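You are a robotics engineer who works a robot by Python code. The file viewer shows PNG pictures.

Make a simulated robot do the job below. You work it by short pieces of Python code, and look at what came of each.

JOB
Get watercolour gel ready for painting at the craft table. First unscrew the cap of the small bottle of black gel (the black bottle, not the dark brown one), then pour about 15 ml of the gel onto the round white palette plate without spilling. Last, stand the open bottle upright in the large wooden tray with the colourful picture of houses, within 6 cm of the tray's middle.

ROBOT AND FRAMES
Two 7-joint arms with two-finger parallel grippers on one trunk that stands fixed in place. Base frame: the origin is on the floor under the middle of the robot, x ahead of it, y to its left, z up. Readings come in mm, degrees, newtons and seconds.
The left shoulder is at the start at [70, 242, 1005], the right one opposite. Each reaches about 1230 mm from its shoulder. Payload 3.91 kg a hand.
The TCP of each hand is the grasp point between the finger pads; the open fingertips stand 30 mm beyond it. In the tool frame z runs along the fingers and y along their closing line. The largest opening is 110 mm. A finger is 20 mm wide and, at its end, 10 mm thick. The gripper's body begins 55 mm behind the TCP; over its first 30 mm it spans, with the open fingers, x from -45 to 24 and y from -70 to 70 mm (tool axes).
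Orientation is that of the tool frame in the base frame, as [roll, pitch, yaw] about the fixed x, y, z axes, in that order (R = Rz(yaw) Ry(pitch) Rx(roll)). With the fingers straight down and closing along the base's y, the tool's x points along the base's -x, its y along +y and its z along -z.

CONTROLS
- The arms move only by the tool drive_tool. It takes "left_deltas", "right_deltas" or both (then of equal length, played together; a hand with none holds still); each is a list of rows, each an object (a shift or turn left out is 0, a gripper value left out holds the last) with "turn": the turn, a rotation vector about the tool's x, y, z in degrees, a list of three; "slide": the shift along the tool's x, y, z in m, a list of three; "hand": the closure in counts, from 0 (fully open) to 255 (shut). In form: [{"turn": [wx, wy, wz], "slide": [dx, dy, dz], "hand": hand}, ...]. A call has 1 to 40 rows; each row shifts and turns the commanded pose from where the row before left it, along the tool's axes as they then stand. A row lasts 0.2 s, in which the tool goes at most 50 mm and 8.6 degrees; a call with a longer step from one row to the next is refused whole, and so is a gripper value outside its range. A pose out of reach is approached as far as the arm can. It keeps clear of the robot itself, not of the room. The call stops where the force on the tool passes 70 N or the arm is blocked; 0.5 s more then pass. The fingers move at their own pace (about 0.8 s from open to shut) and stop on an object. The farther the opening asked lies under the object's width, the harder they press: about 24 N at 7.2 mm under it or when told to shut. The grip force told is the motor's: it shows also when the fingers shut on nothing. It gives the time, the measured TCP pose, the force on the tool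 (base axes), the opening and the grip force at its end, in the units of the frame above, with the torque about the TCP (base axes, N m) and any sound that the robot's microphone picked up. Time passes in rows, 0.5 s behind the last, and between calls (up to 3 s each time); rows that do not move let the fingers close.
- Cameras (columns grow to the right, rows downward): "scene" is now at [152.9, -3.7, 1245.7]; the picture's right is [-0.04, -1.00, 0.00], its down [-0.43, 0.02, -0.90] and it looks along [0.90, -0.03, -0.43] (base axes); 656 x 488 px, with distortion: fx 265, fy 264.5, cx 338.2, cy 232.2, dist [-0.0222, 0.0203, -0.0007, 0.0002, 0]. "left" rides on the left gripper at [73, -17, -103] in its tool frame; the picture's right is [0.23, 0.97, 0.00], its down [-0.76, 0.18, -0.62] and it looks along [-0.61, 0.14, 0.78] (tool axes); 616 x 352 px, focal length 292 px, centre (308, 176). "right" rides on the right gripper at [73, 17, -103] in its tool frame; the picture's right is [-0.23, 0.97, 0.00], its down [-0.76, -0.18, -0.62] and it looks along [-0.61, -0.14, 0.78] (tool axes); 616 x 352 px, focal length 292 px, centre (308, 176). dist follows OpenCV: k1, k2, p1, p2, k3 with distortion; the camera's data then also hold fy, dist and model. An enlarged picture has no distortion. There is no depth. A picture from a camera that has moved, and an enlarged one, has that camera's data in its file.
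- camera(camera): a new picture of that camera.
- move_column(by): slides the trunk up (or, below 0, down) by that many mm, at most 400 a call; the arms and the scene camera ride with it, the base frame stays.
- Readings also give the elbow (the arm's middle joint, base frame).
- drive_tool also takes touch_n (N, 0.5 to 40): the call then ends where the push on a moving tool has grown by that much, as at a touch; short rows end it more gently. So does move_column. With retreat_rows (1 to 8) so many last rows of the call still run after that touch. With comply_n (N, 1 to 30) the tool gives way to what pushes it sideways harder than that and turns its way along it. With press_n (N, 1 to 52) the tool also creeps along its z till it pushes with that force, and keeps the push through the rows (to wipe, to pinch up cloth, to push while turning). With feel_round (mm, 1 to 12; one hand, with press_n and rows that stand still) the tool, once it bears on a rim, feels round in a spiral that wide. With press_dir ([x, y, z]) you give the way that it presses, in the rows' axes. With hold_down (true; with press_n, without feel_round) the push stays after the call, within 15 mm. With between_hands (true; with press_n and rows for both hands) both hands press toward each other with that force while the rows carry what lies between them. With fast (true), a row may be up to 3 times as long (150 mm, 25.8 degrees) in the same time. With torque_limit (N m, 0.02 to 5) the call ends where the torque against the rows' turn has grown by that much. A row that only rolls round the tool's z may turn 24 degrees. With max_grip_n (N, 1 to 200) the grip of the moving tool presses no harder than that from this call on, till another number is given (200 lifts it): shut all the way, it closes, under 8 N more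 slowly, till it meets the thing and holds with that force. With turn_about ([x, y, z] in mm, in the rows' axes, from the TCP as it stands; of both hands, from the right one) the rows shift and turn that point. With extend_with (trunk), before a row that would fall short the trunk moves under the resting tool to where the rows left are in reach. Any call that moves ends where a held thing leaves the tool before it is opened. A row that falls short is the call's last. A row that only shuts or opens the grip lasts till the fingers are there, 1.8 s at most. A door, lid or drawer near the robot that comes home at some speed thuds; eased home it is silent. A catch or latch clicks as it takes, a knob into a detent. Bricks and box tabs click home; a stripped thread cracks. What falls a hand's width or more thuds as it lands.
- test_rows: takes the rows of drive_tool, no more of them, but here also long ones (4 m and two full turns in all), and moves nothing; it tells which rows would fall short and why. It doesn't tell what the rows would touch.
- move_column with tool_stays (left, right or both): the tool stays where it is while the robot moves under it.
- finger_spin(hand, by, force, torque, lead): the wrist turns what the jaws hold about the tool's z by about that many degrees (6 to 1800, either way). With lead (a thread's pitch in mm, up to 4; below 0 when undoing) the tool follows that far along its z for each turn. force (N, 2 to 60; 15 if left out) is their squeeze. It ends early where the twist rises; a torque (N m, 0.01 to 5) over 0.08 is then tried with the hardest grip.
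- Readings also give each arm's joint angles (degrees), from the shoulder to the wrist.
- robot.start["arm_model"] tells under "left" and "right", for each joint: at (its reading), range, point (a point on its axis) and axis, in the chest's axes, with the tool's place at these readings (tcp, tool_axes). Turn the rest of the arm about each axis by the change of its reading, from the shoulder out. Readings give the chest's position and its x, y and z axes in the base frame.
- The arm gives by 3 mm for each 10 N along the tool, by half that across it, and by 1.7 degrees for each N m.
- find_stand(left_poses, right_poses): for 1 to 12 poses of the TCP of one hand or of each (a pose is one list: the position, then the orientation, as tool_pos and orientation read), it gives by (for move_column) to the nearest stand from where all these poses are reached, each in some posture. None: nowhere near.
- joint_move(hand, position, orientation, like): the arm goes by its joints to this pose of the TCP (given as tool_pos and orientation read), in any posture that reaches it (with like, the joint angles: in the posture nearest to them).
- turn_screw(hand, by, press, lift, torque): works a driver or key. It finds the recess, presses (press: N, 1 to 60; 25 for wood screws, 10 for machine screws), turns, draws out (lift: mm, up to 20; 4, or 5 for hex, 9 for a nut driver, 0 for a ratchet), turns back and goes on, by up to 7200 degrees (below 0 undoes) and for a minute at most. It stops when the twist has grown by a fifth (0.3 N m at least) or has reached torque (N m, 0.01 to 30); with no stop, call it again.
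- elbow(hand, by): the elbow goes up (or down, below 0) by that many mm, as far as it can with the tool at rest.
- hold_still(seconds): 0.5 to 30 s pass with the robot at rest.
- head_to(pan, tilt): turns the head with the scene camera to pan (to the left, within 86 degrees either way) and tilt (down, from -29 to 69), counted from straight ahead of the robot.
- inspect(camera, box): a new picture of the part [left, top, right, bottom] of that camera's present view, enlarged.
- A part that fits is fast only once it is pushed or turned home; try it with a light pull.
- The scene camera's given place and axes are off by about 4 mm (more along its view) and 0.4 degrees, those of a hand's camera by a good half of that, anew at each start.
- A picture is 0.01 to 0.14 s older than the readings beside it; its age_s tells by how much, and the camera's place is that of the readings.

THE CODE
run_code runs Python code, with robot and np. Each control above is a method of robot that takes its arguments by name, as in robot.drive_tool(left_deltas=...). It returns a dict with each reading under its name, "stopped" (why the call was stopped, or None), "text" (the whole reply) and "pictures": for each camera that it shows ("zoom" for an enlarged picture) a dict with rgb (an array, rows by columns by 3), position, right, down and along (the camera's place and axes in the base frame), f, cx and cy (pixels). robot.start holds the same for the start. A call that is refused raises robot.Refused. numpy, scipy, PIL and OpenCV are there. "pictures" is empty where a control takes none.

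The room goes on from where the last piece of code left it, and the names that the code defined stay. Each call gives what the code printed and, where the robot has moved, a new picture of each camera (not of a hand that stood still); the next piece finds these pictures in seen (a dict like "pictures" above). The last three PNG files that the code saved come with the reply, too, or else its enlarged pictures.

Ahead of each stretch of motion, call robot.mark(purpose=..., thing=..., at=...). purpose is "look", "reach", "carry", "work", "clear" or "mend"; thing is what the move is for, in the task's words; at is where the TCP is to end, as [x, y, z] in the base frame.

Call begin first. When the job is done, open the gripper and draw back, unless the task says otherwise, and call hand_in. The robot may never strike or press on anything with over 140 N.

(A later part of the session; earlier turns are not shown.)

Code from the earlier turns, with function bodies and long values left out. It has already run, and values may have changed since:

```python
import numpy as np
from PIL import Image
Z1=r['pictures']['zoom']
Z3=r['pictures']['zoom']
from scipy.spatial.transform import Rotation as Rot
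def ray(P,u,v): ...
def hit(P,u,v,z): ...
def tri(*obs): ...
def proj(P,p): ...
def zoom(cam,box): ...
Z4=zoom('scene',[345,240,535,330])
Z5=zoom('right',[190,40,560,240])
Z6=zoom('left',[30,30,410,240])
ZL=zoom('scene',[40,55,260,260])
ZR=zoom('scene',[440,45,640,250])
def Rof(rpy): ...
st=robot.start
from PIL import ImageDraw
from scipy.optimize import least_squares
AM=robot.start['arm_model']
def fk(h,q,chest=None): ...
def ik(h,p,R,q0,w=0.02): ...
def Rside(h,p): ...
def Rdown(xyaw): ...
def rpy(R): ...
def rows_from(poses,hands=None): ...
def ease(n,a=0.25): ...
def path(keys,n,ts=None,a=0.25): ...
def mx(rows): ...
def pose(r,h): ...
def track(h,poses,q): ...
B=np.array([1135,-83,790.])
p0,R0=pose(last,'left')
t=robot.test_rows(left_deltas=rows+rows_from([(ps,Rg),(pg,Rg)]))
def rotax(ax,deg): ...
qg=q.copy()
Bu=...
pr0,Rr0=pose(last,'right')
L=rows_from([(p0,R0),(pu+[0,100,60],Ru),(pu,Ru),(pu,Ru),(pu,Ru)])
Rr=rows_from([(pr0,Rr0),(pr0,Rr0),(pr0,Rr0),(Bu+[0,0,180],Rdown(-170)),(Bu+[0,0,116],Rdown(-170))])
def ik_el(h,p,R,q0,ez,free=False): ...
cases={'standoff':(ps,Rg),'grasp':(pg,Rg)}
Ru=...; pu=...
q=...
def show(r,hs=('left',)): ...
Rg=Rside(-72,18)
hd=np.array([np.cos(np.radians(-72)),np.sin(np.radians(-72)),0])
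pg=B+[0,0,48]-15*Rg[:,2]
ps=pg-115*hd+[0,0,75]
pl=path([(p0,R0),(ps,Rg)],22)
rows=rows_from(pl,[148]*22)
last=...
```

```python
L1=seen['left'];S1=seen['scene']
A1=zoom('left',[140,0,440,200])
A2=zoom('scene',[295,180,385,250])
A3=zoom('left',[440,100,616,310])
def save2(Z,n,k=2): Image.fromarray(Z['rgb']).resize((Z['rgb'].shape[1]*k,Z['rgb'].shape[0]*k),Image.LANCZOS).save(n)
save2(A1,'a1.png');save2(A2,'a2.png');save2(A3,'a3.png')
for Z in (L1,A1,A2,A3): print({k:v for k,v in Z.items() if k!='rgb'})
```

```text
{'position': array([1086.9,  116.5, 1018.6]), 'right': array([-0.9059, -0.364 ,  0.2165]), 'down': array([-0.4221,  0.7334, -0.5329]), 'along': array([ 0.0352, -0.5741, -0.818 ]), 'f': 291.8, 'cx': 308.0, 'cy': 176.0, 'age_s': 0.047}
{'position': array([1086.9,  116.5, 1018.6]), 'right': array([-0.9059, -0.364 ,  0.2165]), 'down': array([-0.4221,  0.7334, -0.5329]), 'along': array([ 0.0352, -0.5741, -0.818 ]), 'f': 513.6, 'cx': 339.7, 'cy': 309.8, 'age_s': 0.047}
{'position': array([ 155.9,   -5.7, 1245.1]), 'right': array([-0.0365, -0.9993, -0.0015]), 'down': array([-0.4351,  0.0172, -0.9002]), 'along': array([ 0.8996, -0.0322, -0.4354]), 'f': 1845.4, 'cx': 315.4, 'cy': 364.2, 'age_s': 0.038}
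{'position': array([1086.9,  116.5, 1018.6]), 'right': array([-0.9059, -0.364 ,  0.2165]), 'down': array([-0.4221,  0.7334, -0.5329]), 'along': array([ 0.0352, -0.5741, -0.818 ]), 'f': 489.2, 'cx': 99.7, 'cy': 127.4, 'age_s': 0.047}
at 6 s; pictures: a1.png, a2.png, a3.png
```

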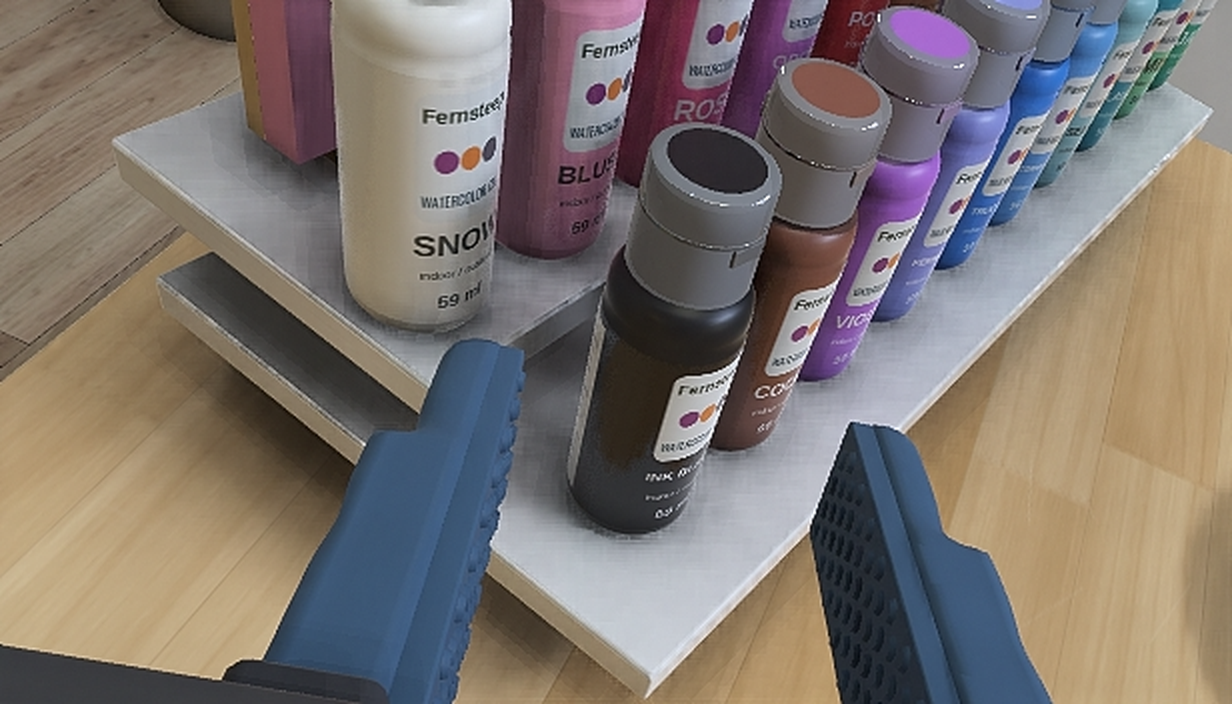

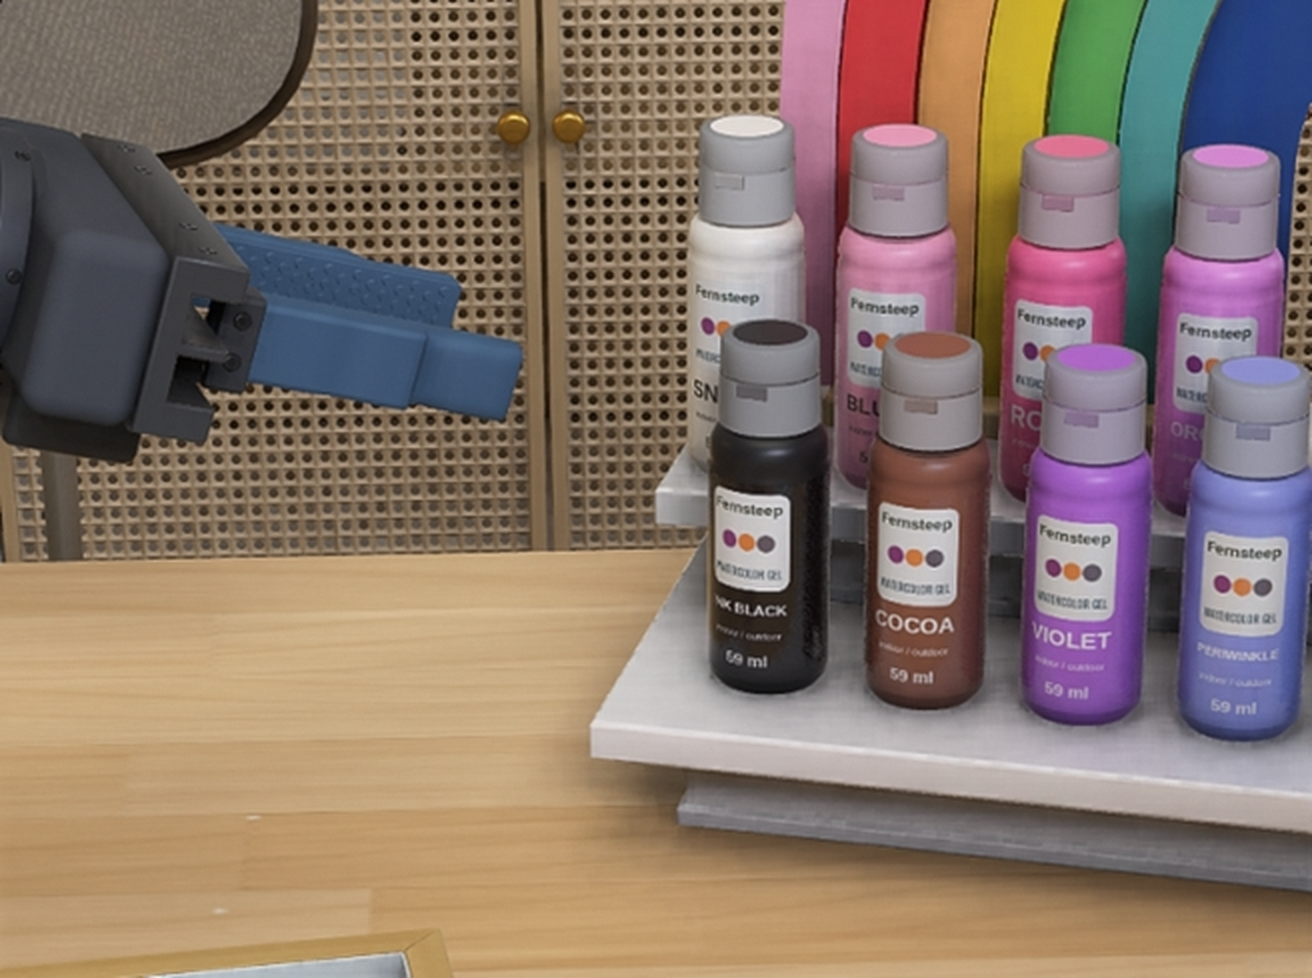

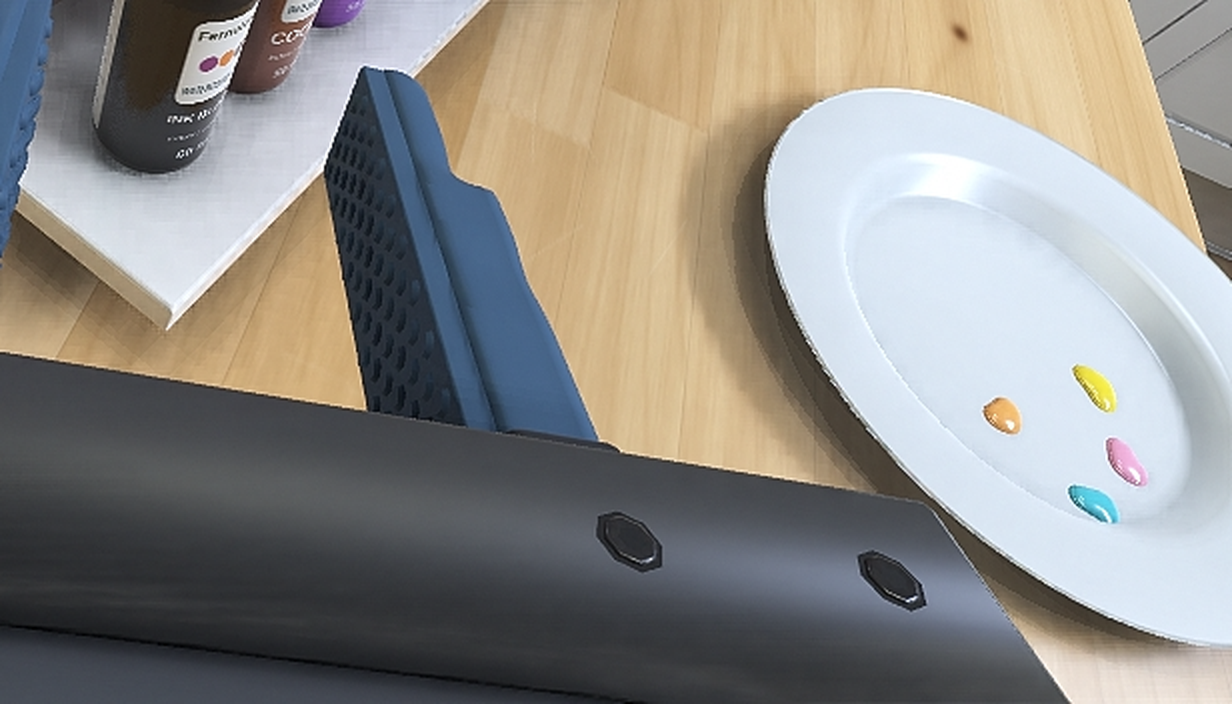

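```python
H=lambda Z,u,v,k=2:(Z,(u+.5)/k-.5,(v+.5)/k-.5)
obs={
'blackcap':[('L',)+H(A1,717,161),('S',)+H(A2,771,333)],
'cocoacap':[('L',)+H(A1,834,91),('S',)+H(A2,932,345)],
'violetcap':[('L',)+H(A1,926,35),('S',)+H(A2,1096,357)],
'platFL':[('L',)+H(A1,652,673),('S',)+H(A2,591,724)],
'platFLb':[('L',)+H(A1,648,697),('S',)+H(A2,592,757)],
'blk_or':[('L',)+H(A1,707,413),('S',)+H(A2,747,542)],
'blk_pu':[('L',)+H(A1,689,419),('S',)+H(A2,730,539)],
'snow_pu':[('L',)+H(A1,446,162),('S',)+H(A2,709,326)],
'blush_pu':[('L',)+H(A1,596,94),('S',)+H(A2,863,337)],
'platFR':[('L',)+H(A1,1213,109),('S',Z1,577,352)],
'knot':[('L',)+H(A3,960,33),('S',Z4,395,238),('R',Z5,175,232)],
'yellow':[('L',)+H(A3,1095,388),('S',Z4,174,265),('R',Z5,368,171)],
'orange':[('L',)+H(A3,1002,414),('S',Z4,125,236),('R',Z5,403,198)],
'pink':[('L',)+H(A3,1127,462),('S',Z4,140,271)],
'teal':[('L',)+H(A3,1093,503),('S',Z4,106,259)],
'corner':[('S',Z4,614,323),('R',Z5,28,166)],
'trayNL':[('S',Z3,175,378),('L',Z6,571,99)],
'trayNR':[('S',Z3,607,322),('L',Z6,29,53),('R',Z5,568,44)],
'lamp':[('S',Z3,340,256),('L',Z6,424,271)],
'lamph':[('S',Z3,325,300),('L',Z6,428,202)],
}
for k,o in obs.items(): print(k,tri(*[x[1:] for x in o]))
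pL,RL=pose(last,'left')
for s in (-1,1):
    for x in (-10,10):
        q=pL+RL@[x,s*22.85,30];q2=pL+RL@[x,s*32.85,30]
        print(s,x,'inner A1',(2*proj(A1,q)).round(),'A2',(2*proj(A2,q)).round(),'outer A1',(2*proj(A1,q2)).round(),'A2',(2*proj(A2,q2)).round())
```

```text
blackcap (array([1127.9,  -79.5,  896.3]), [0.2, 0.2])
cocoacap (array([1114.7, -123.2,  897. ]), [0.1, 0.1])
violetcap (array([1102.3, -166.7,  897.3]), [0.1, 0.1])
platFL (array([1097.5,  -26.7,  790.1]), [1.6, 1.6])
platFLb (array([1096.2,  -26.3,  779.9]), [2.3, 2.3])
blk_or (array([1111.9,  -71.7,  839.1]), [1.4, 1.4])
blk_pu (array([1115.1,  -67.2,  838.9]), [1.2, 1.2])
snow_pu (array([1182.4,  -65.3,  879.1]), [0.3, 0.3])
blush_pu (array([1166.8, -109.3,  880.7]), [0.2, 0.2])
platFR (array([ 972. , -460.7,  793.8]), [0.6, 0.6])
knot (array([ 800.6, -393.6,  755.5]), [1.0, 5.6, 5.5])
yellow (array([ 766.1, -188. ,  759.4]), [1.5, 5.4, 5.1])
orange (array([ 807.7, -154. ,  759.3]), [1.7, 5.4, 5.3])
pink (array([ 757.2, -161.4,  757.1]), [1.7, 1.7])
teal (array([ 774.7, -135.6,  756.7]), [1.7, 1.7])
corner (array([ 685.1, -512.3,  758.2]), [5.9, 5.9])
trayNL (array([629. , 393.2, 781.6]), [1.9, 1.9])
trayNR (array([682.2, -29.6, 784.8]), [6.3, 5.3, 11.2])
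lamp (array([864.9, 315.9, 757.5]), [0.2, 0.2])
lamph (array([768.2, 301. , 762. ]), [0.1, 0.1])
-1 -10 inner A1 [506. 478.] A2 [405. 335.] outer A1 [439. 465.] A2 [394. 324.]
-1 10 inner A1 [524. 356.] A2 [424. 267.] outer A1 [451. 340.] A2 [414. 256.]
1 -10 inner A1 [798. 536.] A2 [454. 390.] outer A1 [859. 548.] A2 [466. 402.]
1 10 inner A1 [839. 424.] A2 [475. 319.] outer A1 [904. 438.] A2 [487. 331.]
at 6 s; pictures: none, as the robot has not moved
```

```python
def corr(P,e):
    Q=dict(P);C=np.c_[P['right'],P['down'],P['along']]
    U,_,Vt=np.linalg.svd(C);C=U@Vt
    C2=C@Rot.from_rotvec(np.radians(e[3:6])).as_matrix()
    Q['position']=np.array(P['position'])+C@e[:3];Q['right'],Q['down'],Q['along']=C2.T
    return Q
pl0,Rl0=pose(st,'left');pr0,Rr0=pose(st,'right')
# finger tip corners: (cam, pic, u, v, tcp, R, x, side, halfwidth+offset)
fo=[('S',)+H(A2,522,345)+(pL,RL,10,1,22.85,1),('S',)+H(A2,508,420)+(pL,RL,-10,1,22.85,1),('S',)+H(A2,460,276)+(pL,RL,10,-1,22.85,0),
    ('L',)+H(A1,850,423)+(pL,RL,10,1,22.85,0),('L',)+H(A1,811,533)+(pL,RL,-10,1,22.85,0),('L',)+H(A1,523,351)+(pL,RL,10,-1,22.85,0),
    ('L',Z6,269,94,pl0,Rl0,10,-1,55,0),('R',Z5,379,84,pr0,Rr0,10,1,55,0),
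    ('S',)+H(ZL,580,920)+(pl0,Rl0,10,1,55,0),('S',)+H(ZL,890,912)+(pl0,Rl0,10,-1,55,0),
    ('S',)+H(ZR,688,917)+(pr0,Rr0,10,-1,55,0),('S',)+H(ZR,378,924)+(pr0,Rr0,10,1,55,0)]
names=list(obs);X0=np.array([tri(*[x[1:] for x in obs[k]])[0] for k in names])
def unpack(x): return {'S':x[:6],'L':x[6:12],'R':x[12:18]},x[18:22],x[22:].reshape(-1,3)
def res(x,usef=True,verbose=False):
    E,g,X=unpack(x);r=[]
    for k,p in zip(names,X):
        for c,P,u,v in obs[k]:
            Q=corr(P,E[c]);d=np.linalg.norm(p-Q['position'])
            e=(proj(Q,p)-[u,v]);sig=np.hypot(0.8,0.5*P['f']/d)
            r+=list(e/sig)
            if verbose: print(k,c,e.round(1))
    if usef:
      for c,P,u,v,p,R,xx,s,hw,o in fo:
        q=p+R@[xx*g[1]/10,s*(hw+g[2]+o*g[3]),g[0]];Q=corr(P,E[c]);d=np.linalg.norm(q-Q['position'])
        e=proj(Q,q)-[u,v];r+=list(e/np.hypot(1,0.8*P['f']/d))
        if verbose: print('finger',c,e.round(1))
    r+=list(E['S']/[2.5,2.5,4,.3,.3,.3])+list(E['L']/[1.5,1.5,2.5,.2,.2,.2])+list(E['R']/[1.5,1.5,2.5,.2,.2,.2])+list((g-[30,10,0,10])/[5,1,1.5,2])
    return np.array(r)
x0=np.r_[np.zeros(18),30,10,0,10,X0.ravel()]
for uf in (False,True):
    s=least_squares(res,x0,args=(uf,),loss='soft_l1');E,g,X=unpack(s.x)
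    print(uf,s.cost,{k:v.round(2) for k,v in E.items()},g.round(1))
    print({k:p.round(1).tolist() for k,p in zip(names,X)})
_=res(s.x,True,True)
```

```text
False 40.27277810488682 {'S': array([-0.43, -0.4 ,  1.93,  0.26, -0.41,  0.09]), 'L': array([-0.22, -0.66, -0.58,  0.09,  0.01,  0.06]), 'R': array([-0.72,  0.98, -0.84, -0.02, -0.25,  0.32])} [30. 10. -0. 10.]
{'blackcap': [1126.7, -71.9, 902.1], 'cocoacap': [1114.2, -115.3, 902.2], 'violetcap': [1102.3, -158.7, 902.1], 'platFL': [1097.3, -20.7, 797.4], 'platFLb': [1096.1, -20.4, 787.3], 'blk_or': [1111.3, -64.6, 845.7], 'blk_pu': [1114.3, -60.1, 845.6], 'snow_pu': [1178.5, -57.3, 886.2], 'blush_pu': [1164.2, -101.0, 887.0], 'platFR': [974.0, -451.4, 798.4], 'knot': [802.9, -391.7, 757.2], 'yellow': [769.2, -186.2, 760.5], 'orange': [811.1, -152.2, 760.5], 'pink': [761.8, -156.6, 760.4], 'teal': [779.2, -131.0, 760.2], 'corner': [687.5, -510.3, 759.1], 'trayNL': [623.0, 389.9, 793.4], 'trayNR': [687.2, -32.2, 781.7], 'lamp': [846.6, 313.0, 775.8], 'lamph': [756.1, 299.3, 777.3]}
True 50.750314353734055 {'S': array([-5.28, -4.32,  6.88,  0.02, -0.26,  0.23]), 'L': array([-0.8 ,  0.34,  0.23, -0.03,  0.09,  0.13]), 'R': array([ 1.27,  0.59, -0.45, -0.05, -0.02,  0.54])} [30.6 10.1  1.   9.5]
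{'blackcap': [1125.9, -69.8, 901.4], 'cocoacap': [1113.5, -112.9, 901.4], 'violetcap': [1101.6, -156.0, 901.2], 'platFL': [1096.7, -18.8, 797.3], 'platFLb': [1095.5, -18.5, 787.3], 'blk_or': [1110.6, -62.5, 845.4], 'blk_pu': [1113.6, -58.0, 845.3], 'snow_pu': [1177.4, -55.5, 885.5], 'blush_pu': [1163.1, -98.8, 886.2], 'platFR': [973.4, -447.0, 797.8], 'knot': [803.5, -387.3, 757.2], 'yellow': [770.6, -182.4, 761.0], 'orange': [812.4, -148.7, 761.1], 'pink': [763.4, -152.9, 761.0], 'teal': [780.8, -127.5, 760.8], 'corner': [687.8, -504.9, 759.8], 'trayNL': [623.5, 388.9, 798.4], 'trayNR': [687.8, -29.3, 784.4], 'lamp': [847.0, 313.4, 778.3], 'lamph': [756.1, 299.7, 780.9]}
blackcap L [-0.   0.1]
blackcap S [ 0.1 -0.1]
cocoacap L [ 0. -0.]
cocoacap S [-0.  0.]
violetcap L [ 0.  -0.3]
violetcap S [-0.2  0.4]
platFL L [-0.2  1.5]
platFL S [ 1.1 -0.7]
platFLb L [-0.1  0.4]
platFLb S [ 0.3 -0.2]
blk_or L [ 0.  -0.1]
blk_or S [-0.1  0.1]
blk_pu L [-0.   0.2]
blk_pu S [ 0.1 -0.2]
snow_pu L [-0.   0.2]
snow_pu S [ 0.1 -0.2]
blush_pu L [ 0. -0.]
blush_pu S [-0.  0.]
platFR L [ 0.  -0.1]
platFR S [-0.   0.1]
knot L [ 0. -0.]
knot S [0.2 0.2]
knot R [0.2 0.3]
yellow L [ 0.  -0.2]
yellow S [-0.8 -0.5]
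yellow R [-0.6 -0.9]
orange L [0.1 0.1]
orange S [-0.7 -0.6]
orange R [-1.3 -0.4]
pink L [-0.   0.1]
pink S [ 0.1 -0.1]
teal L [-0.1  0.3]
teal S [ 0.3 -0.2]
corner S [0.1 0. ]
corner R [0.1 0. ]
trayNL S [-0.4  0.1]
trayNL L [-0.5  0.1]
trayNR S [10.3  8.5]
trayNR L [ 0.2 -0.3]
trayNR R [ 1.2 14.9]
lamp S [ 0.2 -0.2]
lamp L [ 0.2 -0.2]
lamph S [ 0.2 -0.2]
lamph L [ 0.2 -0.2]
finger S [1.1 1.3]
finger S [-2.5  0.1]
finger S [-0.6  2.5]
finger L [-0.3 -2.1]
finger L [-1.9 -0. ]
finger L [-0.9 -1.2]
finger L [2.9 0.1]
finger R [ 1.1 -0.6]
finger S [-3.  -0.7]
finger S [ 0.7 -0. ]
finger S [-1.8  0. ]
finger S [ 0.  -0.3]
at 6 s; pictures: none, as the robot has not moved
```

```python
EC={'scene':E['S'],'left':E['L'],'right':E['R']}
def cz(cam,box): return corr(zoom(cam,box),EC[cam])
cA1=corr(A1,E['L']);cA2=corr(A2,E['S'])
B=np.array([1126,-70,797.2])
def circ(c,r,ax=(0,0,1),n=48):
    ax=np.array(ax,float);a=np.cross(ax,[1,0.1,0.05]);a/=np.linalg.norm(a);b=np.cross(ax,a)
    return [np.array(c)+r*(np.cos(t)*a+np.sin(t)*b) for t in np.linspace(0,2*np.pi,n)]
def overlay(Z,curves,name,k=2):
    im=Image.fromarray(Z['rgb']).resize((Z['rgb'].shape[1]*k,Z['rgb'].shape[0]*k),Image.LANCZOS);d=ImageDraw.Draw(im)
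    for c,col in curves: d.line([tuple((proj(Z,p)+.5)*k-.5) for p in c],fill=col)
    im.save(name)
step1=hit(*H(cA1,525,335),837.3);step2=hit(*H(cA1,605,281),837.3);sl1=hit(*H(cA1,113,139),837.3);sl2=hit(*H(cA1,425,390),837.3)
print('step front',step1.round(),step2.round(),'step left',sl1.round(),sl2.round(),'scene corner',hit(*H(cA2,656,490),837.3).round())
snow=np.array([1188.,-62,837.3])
print('snow base front',hit(*H(cA1,425,330),837.3).round(),'snow cap',hit(*H(cA2,747,127),941.5).round(),'blush cap',hit(*H(cA2,899,135),941.5).round())
cur=[(circ(B+[0,0,z],r),'red') for z,r in [(0,14),(4,16.5),(68,16.5),(76,13.5),(102,13.5),(104,10)]]+[(circ(snow+[0,0,z],r),'cyan') for z,r in [(4,16.5),(68,16.5)]]
overlay(cA1,cur,'a1.png');overlay(cA2,cur,'a2.png')
```

```text
step front [1161.  -69.  837.] [1153. -100.  837.] step left [1280.  -72.  837.] [1172.  -39.  837.] scene corner [1170.  -40.  837.]
snow base front [1182.  -57.  837.] snow cap [1188.  -67.  942.] blush cap [1177. -109.  942.]
at 6 s; pictures: a1.png, a2.png
```

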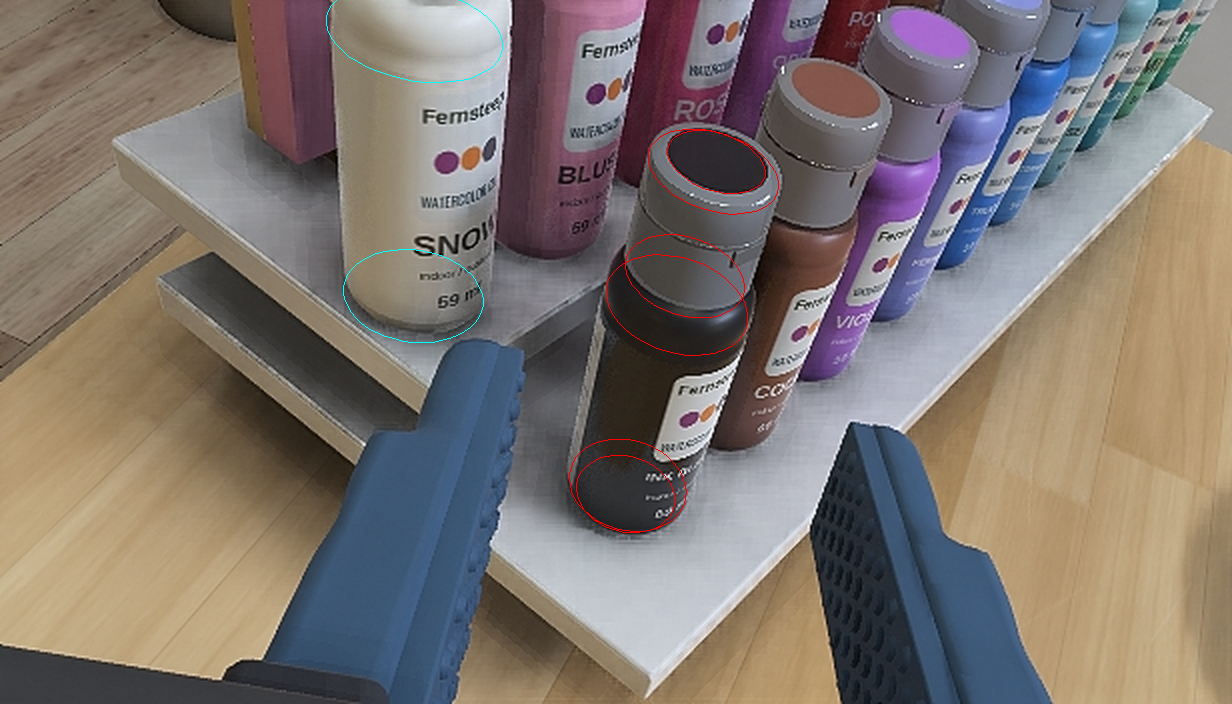

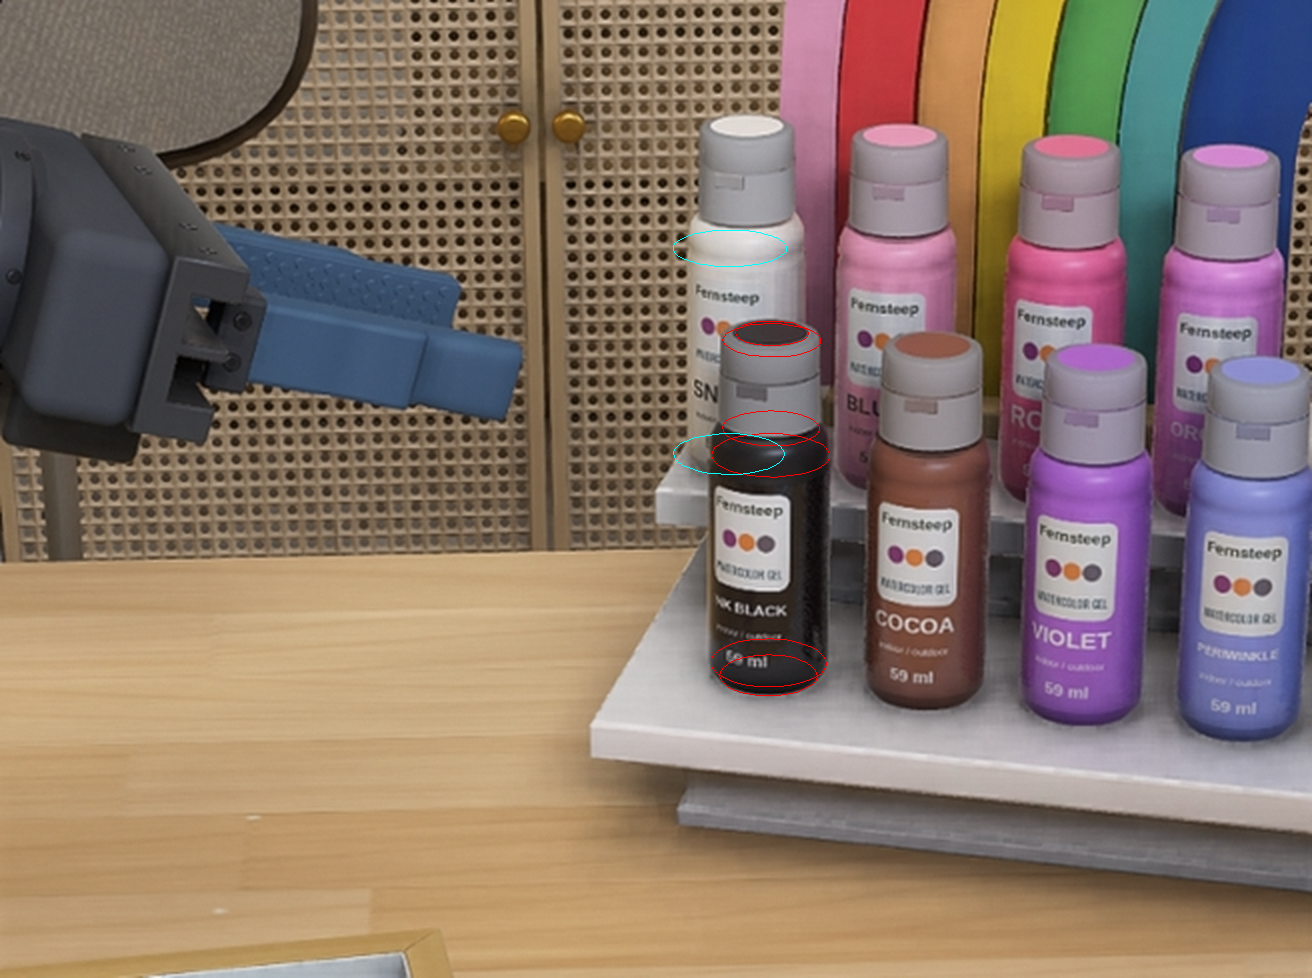

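```python
B=np.array([1126.3,-70.3,797.2])
Rg=Rside(-74,14);hd=np.array([np.cos(np.radians(-74)),np.sin(np.radians(-74)),0])
pg=B+[0,0,57]-17*Rg[:,2]
pre=pg-32*Rg[:,2]
pL,RL=pose(last,'left')
mid=pg-65*Rg[:,2]+[0,0,14]
pl=path([(pL,RL),(mid,Rg),(pre,Rg)],7)
rows=rows_from(pl);print(mx(rows),pg,pre)
print(robot.test_rows(left_deltas=rows+rows_from([(pre,Rg),(pg,Rg)]))['text'])
robot.mark(purpose='reach',thing='black gel bottle',at=[float(v) for v in pg])
last=robot.drive_tool(left_deltas=rows);show(last)
B1=cz('left',[180,20,460,200]);B2=cz('scene',[305,185,385,245])
pL,RL=pose(last,'left')
def fingers(p,R,w,col='yellow'):
    out=[]
    for s in (-1,1):
        out.append(([p+R@[x,s*(w/2+y),30.6] for x,y in [(-10,1),(10,1),(10,10.5),(-10,10.5),(-10,1)]],col))
        out.append(([p+R@[x,s*(w/2+1),z] for x,z in [(-10,-40),(-10,30.6),(10,30.6),(10,-40)]],col))
    return out
def bottle(B,ax=np.array([0,0,1.])): return [(circ(B+ax*z,r,ax),'red') for z,r in [(0,14),(4,17),(68,17),(77,14),(102,14),(104,10)]]
cur=bottle(B)+fingers(pL,RL,45.7)+fingers(pg,Rg,45.7,'lime')
overlay(B1,cur,'a1.png');overlay(B2,cur,'a2.png')
```

```text
(np.float64(14.9), np.float64(1.5)) [1121.75335428  -54.44396204  858.31267223] [1113.19496233  -24.59730235  866.05417288]
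every row is in reach
t 7.9 stopped None chest [10.1, -2.8, 1004.5]
left [1112.6, -22.6, 868.0] [-179.7, -75.7, -74.1] F [0.6, -0.3, 0.4] T [0.0, 0.0, 0.0] w 45.7 gf 0.1 
   q [75.8, 14.5, -63.2, 45.3, 130.7, -51.2, 109.1] elbow [593.7, 344.6, 891.7]
at 8 s; pictures: scene, left, a1.png, a2.png
```

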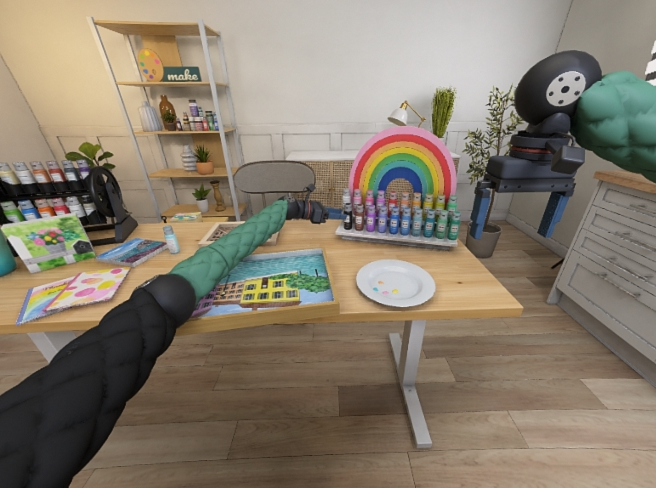

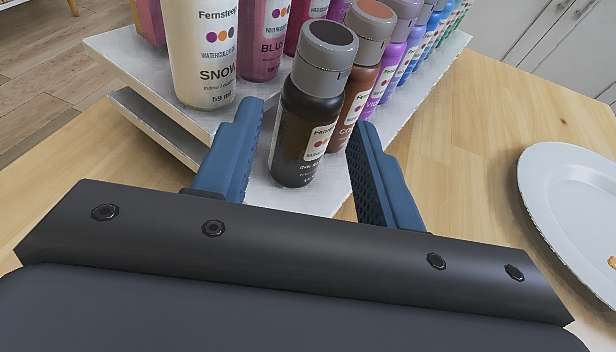

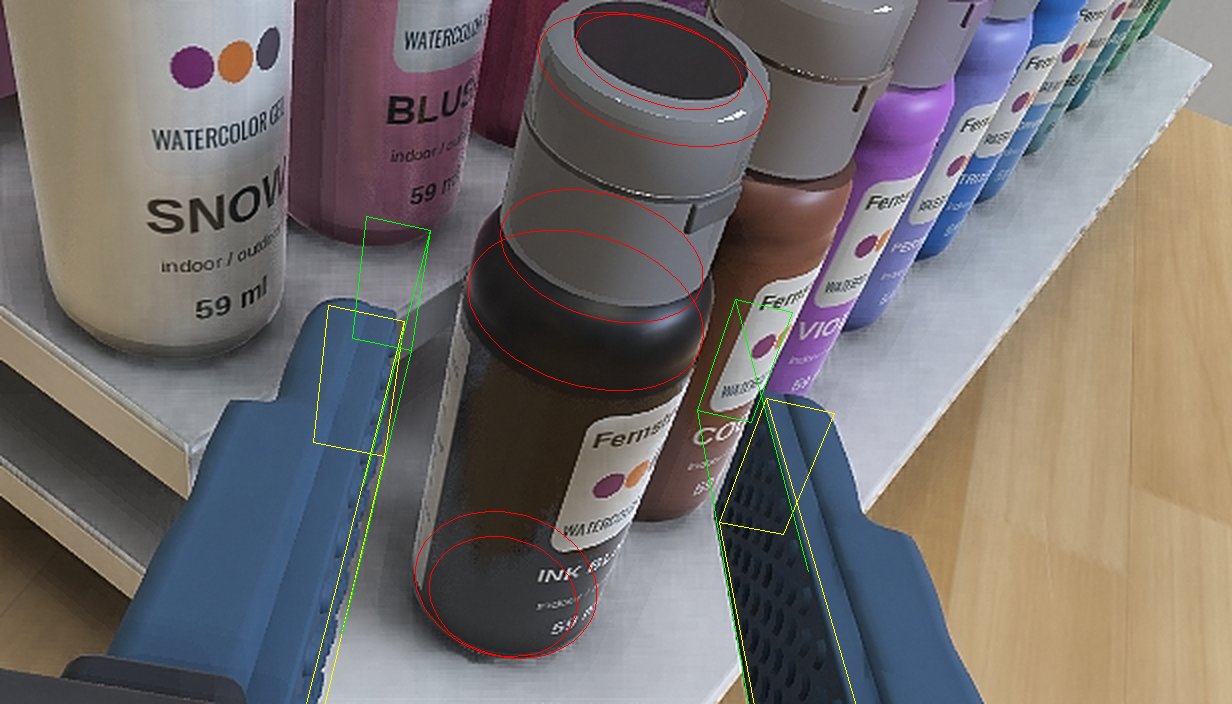

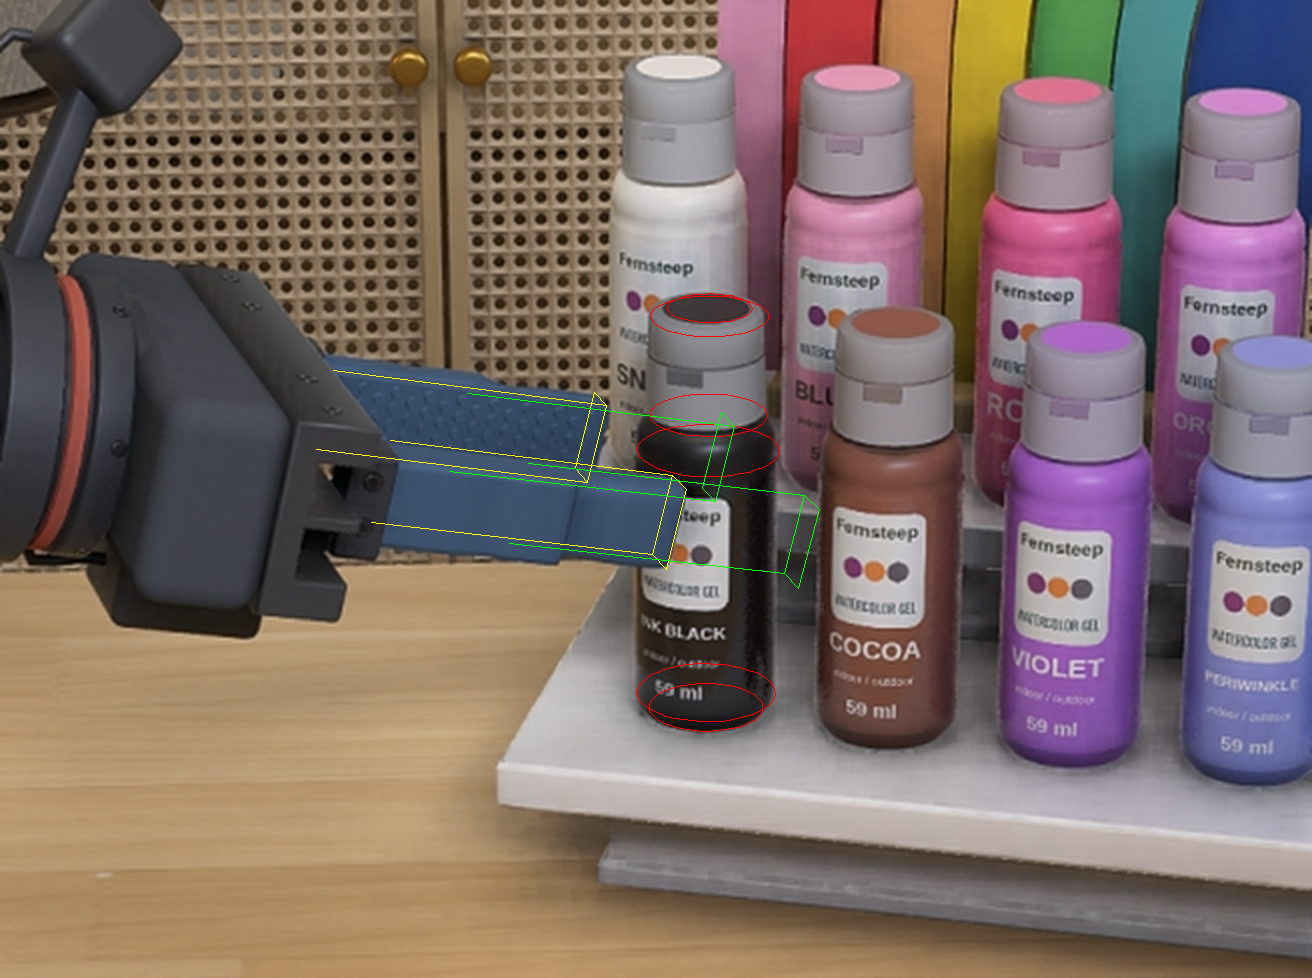

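```python
r=robot.hold_still(seconds=3);print(r['text'])
pL,RL=pose(r,'left')
pg=B+[0.2,-0.6,57]-17.5*Rg[:,2]
rows=rows_from(path([(pL,RL),(pg,Rg)],5))
last=robot.drive_tool(left_deltas=rows,touch_n=4);show(last)
print('target',pg)
if not last['stopped']:
    last=robot.drive_tool(left_deltas=[{'hand':255}]);show(last)
    B1=cz('left',[180,20,460,200]);B2=cz('scene',[305,185,385,245])
    pL,RL=pose(last,'left')
    cur=bottle(B)+fingers(pL,RL,last['left_gripper_width'])
    overlay(B1,cur,'a1.png');overlay(B2,cur,'a2.png')
```

```text
time: 10.9
left_tool_pos: [1112.4, -23.8, 869.2]
left_orientation: [-179.7, -75.7, -74.1]
left_contact_force: [0.3, 0.2, -0.7]
left_mean force: [-0.1, 0.17, 0.06]
left_torque: [0.01, 0.02, 0.0]
left_gripper_width: 45.7
left_finger_force: 0.1
left_joint angles: [75.8, 14.5, -63.3, 45.3, 130.6, -51.1, 109.1]
left_elbow: [590.2, 345.7, 894.0]
right_tool_pos: [560.1, -310.1, 1071.9]
right_orientation: [180.0, -0.1, -180.0]
right_contact_force: [0.6, 0.0, -0.3]
right_mean force: [0.17, -0.02, 0.1]
right_torque: [-0.01, 0.01, 0.02]
right_gripper_width: 110.1
right_finger_force: 0.0
right_joint angles: [93.9, 62.2, -60.6, 124.6, 111.2, -115.3, 67.6]
right_elbow: [352.0, -703.8, 1041.6]
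trunk travel left (down, up): [-450.0, 490.0]
chest position: [10.0, -2.7, 1004.5]
chest axes: [[0.9999, 0.0, -0.0105], [0.0, 1.0, 0.0024], [0.0105, -0.0024, 0.9999]]
head pan, tilt: [-2.1, 25.2]
t 12.7 stopped None chest [10.2, -3.1, 1004.5]
left [1123.0, -55.1, 857.6] [179.4, -76.2, -73.1] F [-0.5, -0.6, -0.3] T [0.06, 0.01, 0.01] w 45.7 gf 0.2 
   q [75.9, 10.2, -62.1, 39.8, 130.4, -51.7, 106.9] elbow [598.4, 305.1, 890.5]
target [1121.8196294   -54.57760798  858.43363317]
t 13.7 stopped None chest [9.9, -2.9, 1004.5]
left [1122.6, -54.8, 857.4] [-179.3, -76.2, -74.8] F [0.2, -0.1, 2.5] T [0.03, 0.03, -0.01] w 30.8 gf 24.3 
   q [75.8, 10.2, -62.0, 40.0, 130.3, -51.7, 106.5] elbow [597.2, 307.6, 892.1]
at 14 s; pictures: scene, left, a1.png, a2.png
```

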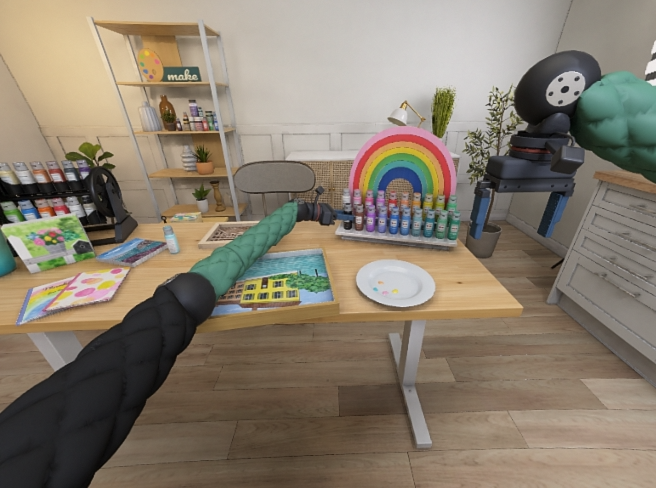

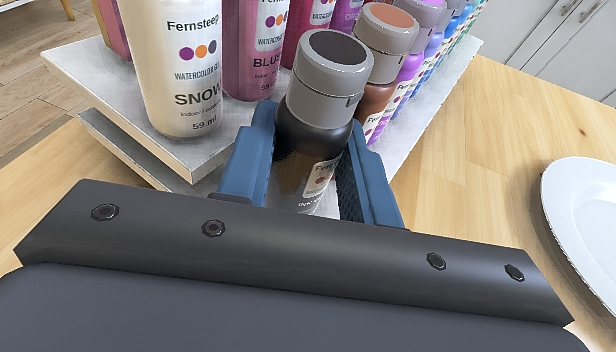

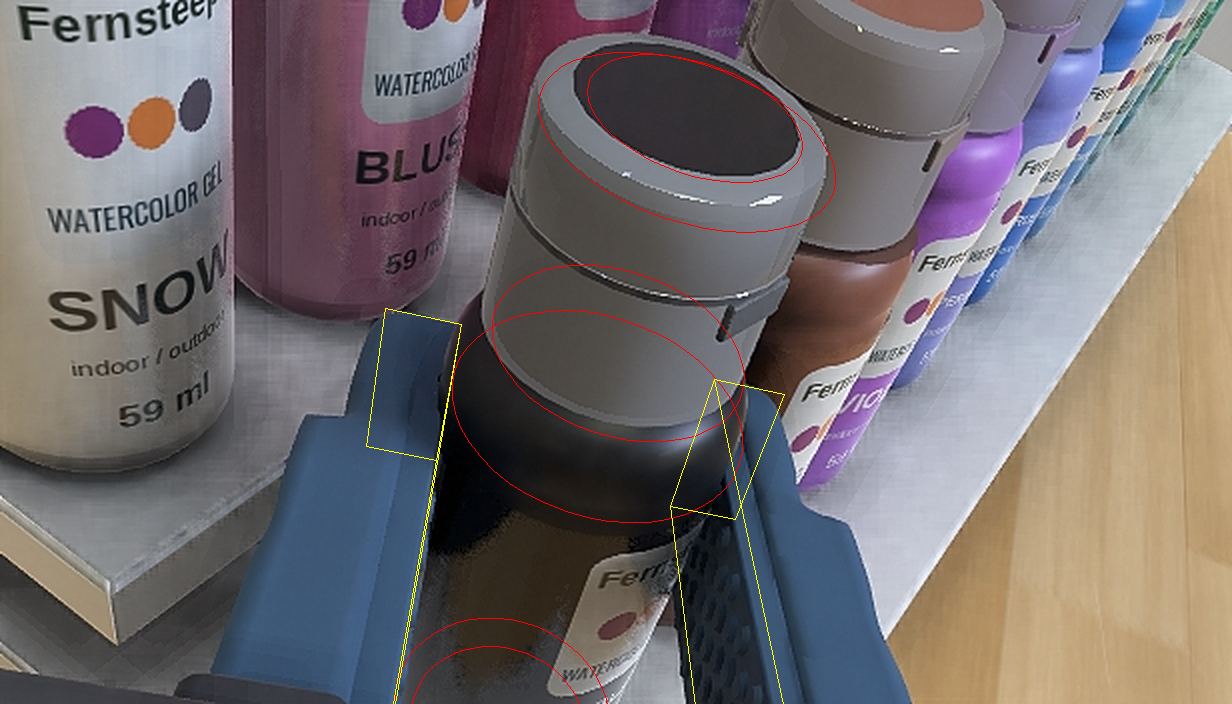

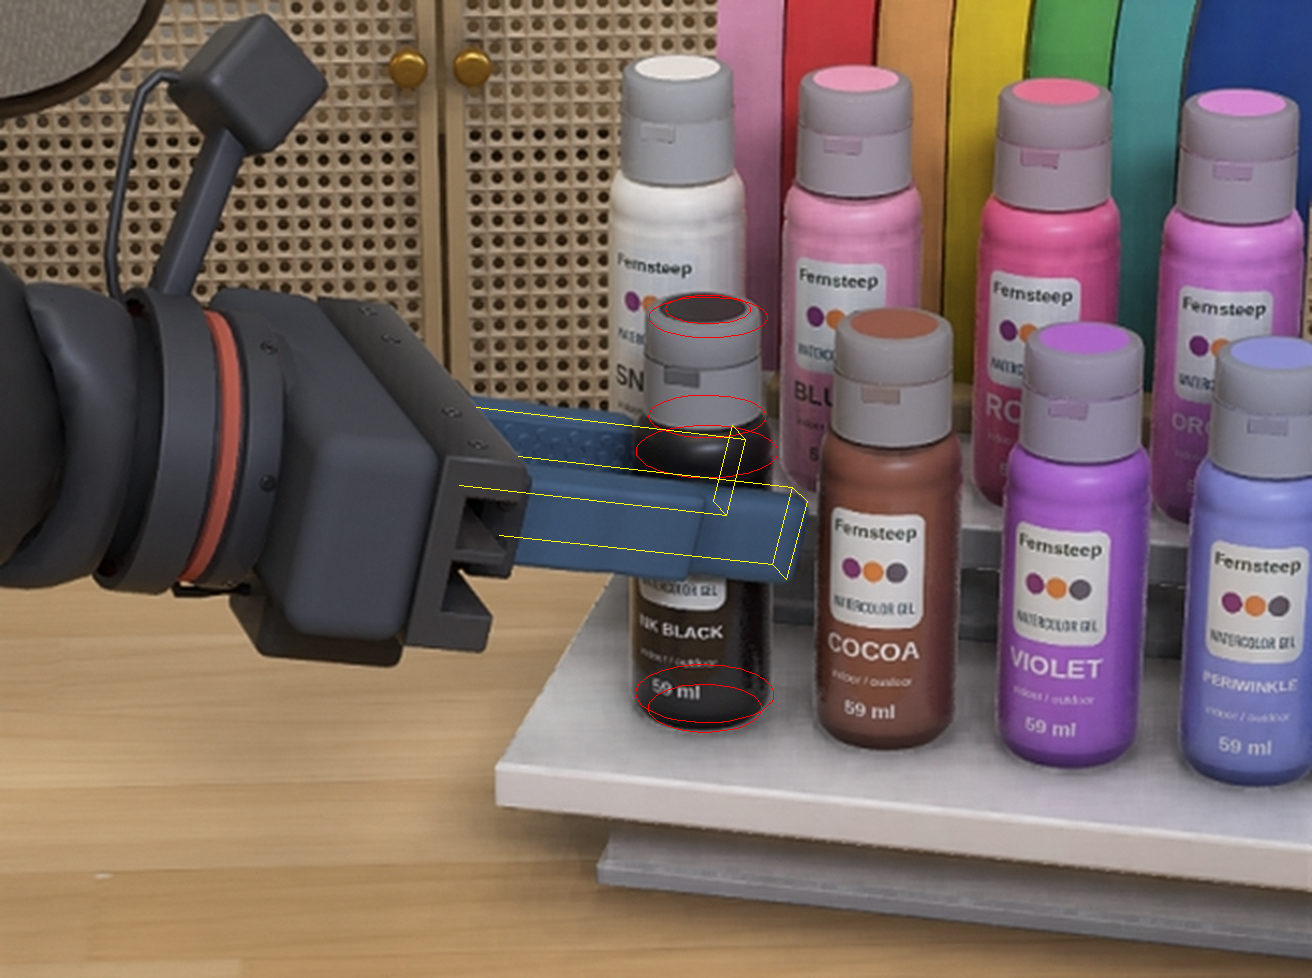

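```python
pgm=np.array([1122.8,-55,857.6]);Rgm=Rside(-74,13.9)
Bt=Rgm.T@(np.array([1127.0,-70.0,797.2])-pgm);At=Rgm.T@np.array([0,0,1.]);print(Bt,At)
cZ4=corr(Z4,E['S']);cA3=corr(A3,E['L']);cZ5=corr(Z5,E['R'])
rim=[(cZ4,u,v) for u,v in [(40,225),(312,255),(150,157),(200,318),(90,290),(270,192)]]+[H(cA3,u,v) for u,v in [(765,190),(870,88),(1100,163),(850,410),(1030,573),(1215,647)]]+[(cZ5,u,v) for u,v in [(251,212),(300,124),(330,287)]]
def rr(x): return [np.linalg.norm(hit(P,u,v,x[2])[:2]-x[:2])-x[3] for P,u,v in rim]
s=least_squares(rr,[795,-188,777,110],loss='soft_l1');print('plate rim',s.x.round(1),np.round(s.fun,1));PL=s.x
print('well',[np.linalg.norm(hit(*H(cA3,u,v),760.5)[:2]-PL[:2]).round() for u,v in [(845,250),(920,197),(1100,290),(900,390),(1000,475)]])
def tcp_for_base(Bp,R): return np.array(Bp,float)-R@Bt
Bu=np.array([850,-165,825.]);Ru=Rside(-92,13.9);pu=tcp_for_base(Bu,Ru)
pL,RL=pgm,Rgm
keysL=[(pL,RL),(pL+[-14,20,22],RL),(pL+[-85,18,42],Rside(-78,13.9)),(pu,Ru)]
N=20
plL=path(keysL,N,ts=[0,0.16,0.42,1])
pR,RR=pose(last,'right')
pov=Bu+[0,0,113+60]
plR=path([(pR,RR),(pov,Rdown(78))],N)
rowsL=rows_from(plL);rowsR=rows_from(plR,[150]*N);print(mx(rowsL),mx(rowsR))
T=track('left',plL,np.array(last['left_joint angles']))
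for (q,e) in T[::4]: print(q.round(),round(e,1),fk('left',q)[2][3].round())
T2=track('right',plR,np.array(last['right_joint angles']));print(T2[-1])
print(robot.test_rows(left_deltas=rowsL+[{}]*16,right_deltas=rowsR+[{'slide':[0,0,0.06]}]+[{'turn':[0,0,-22]}]*15)['text'])
```

```text
[-54.8893388    0.09726121  29.63023838] [ 0.97071648  0.         -0.24022804]
plate rim [ 802.1 -188.1  776.   115.1] [-0.2 -1.   0.1 -0.8  0.  -2.3  0.1 -0.3  2.   1.4 -0.1 -0.4  0.3  3.2
  0. ]
well [np.float64(70.0), np.float64(68.0), np.float64(67.0), np.float64(70.0), np.float64(68.0)]
(np.float64(27.0), np.float64(1.5)) (np.float64(21.0), np.float64(6.5))
[ 76.   8. -62.  35. 131. -54. 105.] 0.0 [599. 286. 894.]
[ 76.  11. -62.  41. 130. -53. 108.] 0.0 [595. 318. 894.]
[ 75.  19. -64.  57. 129. -49. 115.] 0.0 [578. 386. 882.]
[ 73.  24. -65.  71. 129. -48. 118.] 0.0 [560. 428. 867.]
[ 71.  24. -68.  81. 128. -45. 122.] 0.0 [555. 434. 855.]
[ 71.  23. -69.  85. 127. -43. 123.] 0.0 [556. 426. 850.]
(array([  93.91392266,   35.1076854 ,  -75.94667902,   87.16928006,
         92.50120478, -106.41167041,  154.8205087 ]), np.float64(0.00011607601743759267))
every row is in reach
at 14 s; pictures: scene
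```

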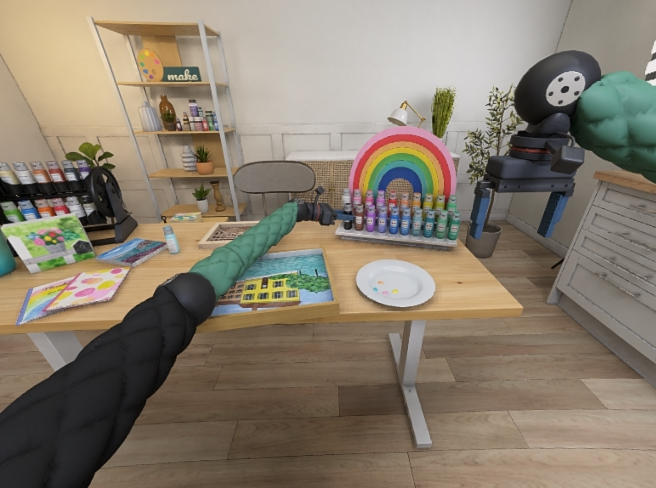

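```python
Bu=np.array([850,-165,850.]);pu=tcp_for_base(Bu,Ru)
keysL=[(pL,RL),(pL+[-14,20,22],RL),(pL+[-85,18,45],Rside(-78,13.9)),(pu,Ru)]
plL=path(keysL,N,ts=[0,0.16,0.42,1])
pov=Bu+[0,0,113+55]
plR=path([(pR,RR),(pov,Rdown(78))],N)
rowsL=rows_from(plL);rowsR=rows_from(plR,[150]*N);print(mx(rowsL),mx(rowsR))
robot.mark(purpose='carry',thing='black gel bottle',at=[float(v) for v in pu])
last=robot.drive_tool(left_deltas=rowsL[:11],right_deltas=rowsR[:11]);show(last,('left','right'))
if not last['stopped'] and last['left_elbow'][2]>860 and last['left_gripper_width']>28:
    last=robot.drive_tool(left_deltas=rowsL[11:],right_deltas=rowsR[11:]);show(last,('left','right'))
    cmdL=(pu,Ru);cmdR=(pov,Rdown(78))
    print(pu,rpy(Ru),pov)
```

```text
(np.float64(26.9), np.float64(1.5)) (np.float64(20.8), np.float64(6.5))
t 17.1 stopped None chest [10.1, -1.9, 1005.1]
left [993.7, -47.5, 904.9] [179.4, -76.3, -81.0] F [0.0, -0.7, -1.4] T [0.04, 0.02, 0.03] w 27.0 gf 23.3 
   q [73.9, 24.3, -66.0, 70.3, 130.0, -46.8, 118.6] elbow [560.9, 433.0, 880.8]
right [724.1, -224.8, 1043.6] [179.9, -0.1, 122.6] F [-0.3, -0.6, -0.2] T [0.02, -0.02, 0.04] w 45.0 gf 0.0 
   q [107.0, 48.7, -85.6, 106.5, 105.4, -102.6, 117.3] elbow [438.1, -624.2, 1122.7]
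at 17 s; pictures: scene, right, left
```

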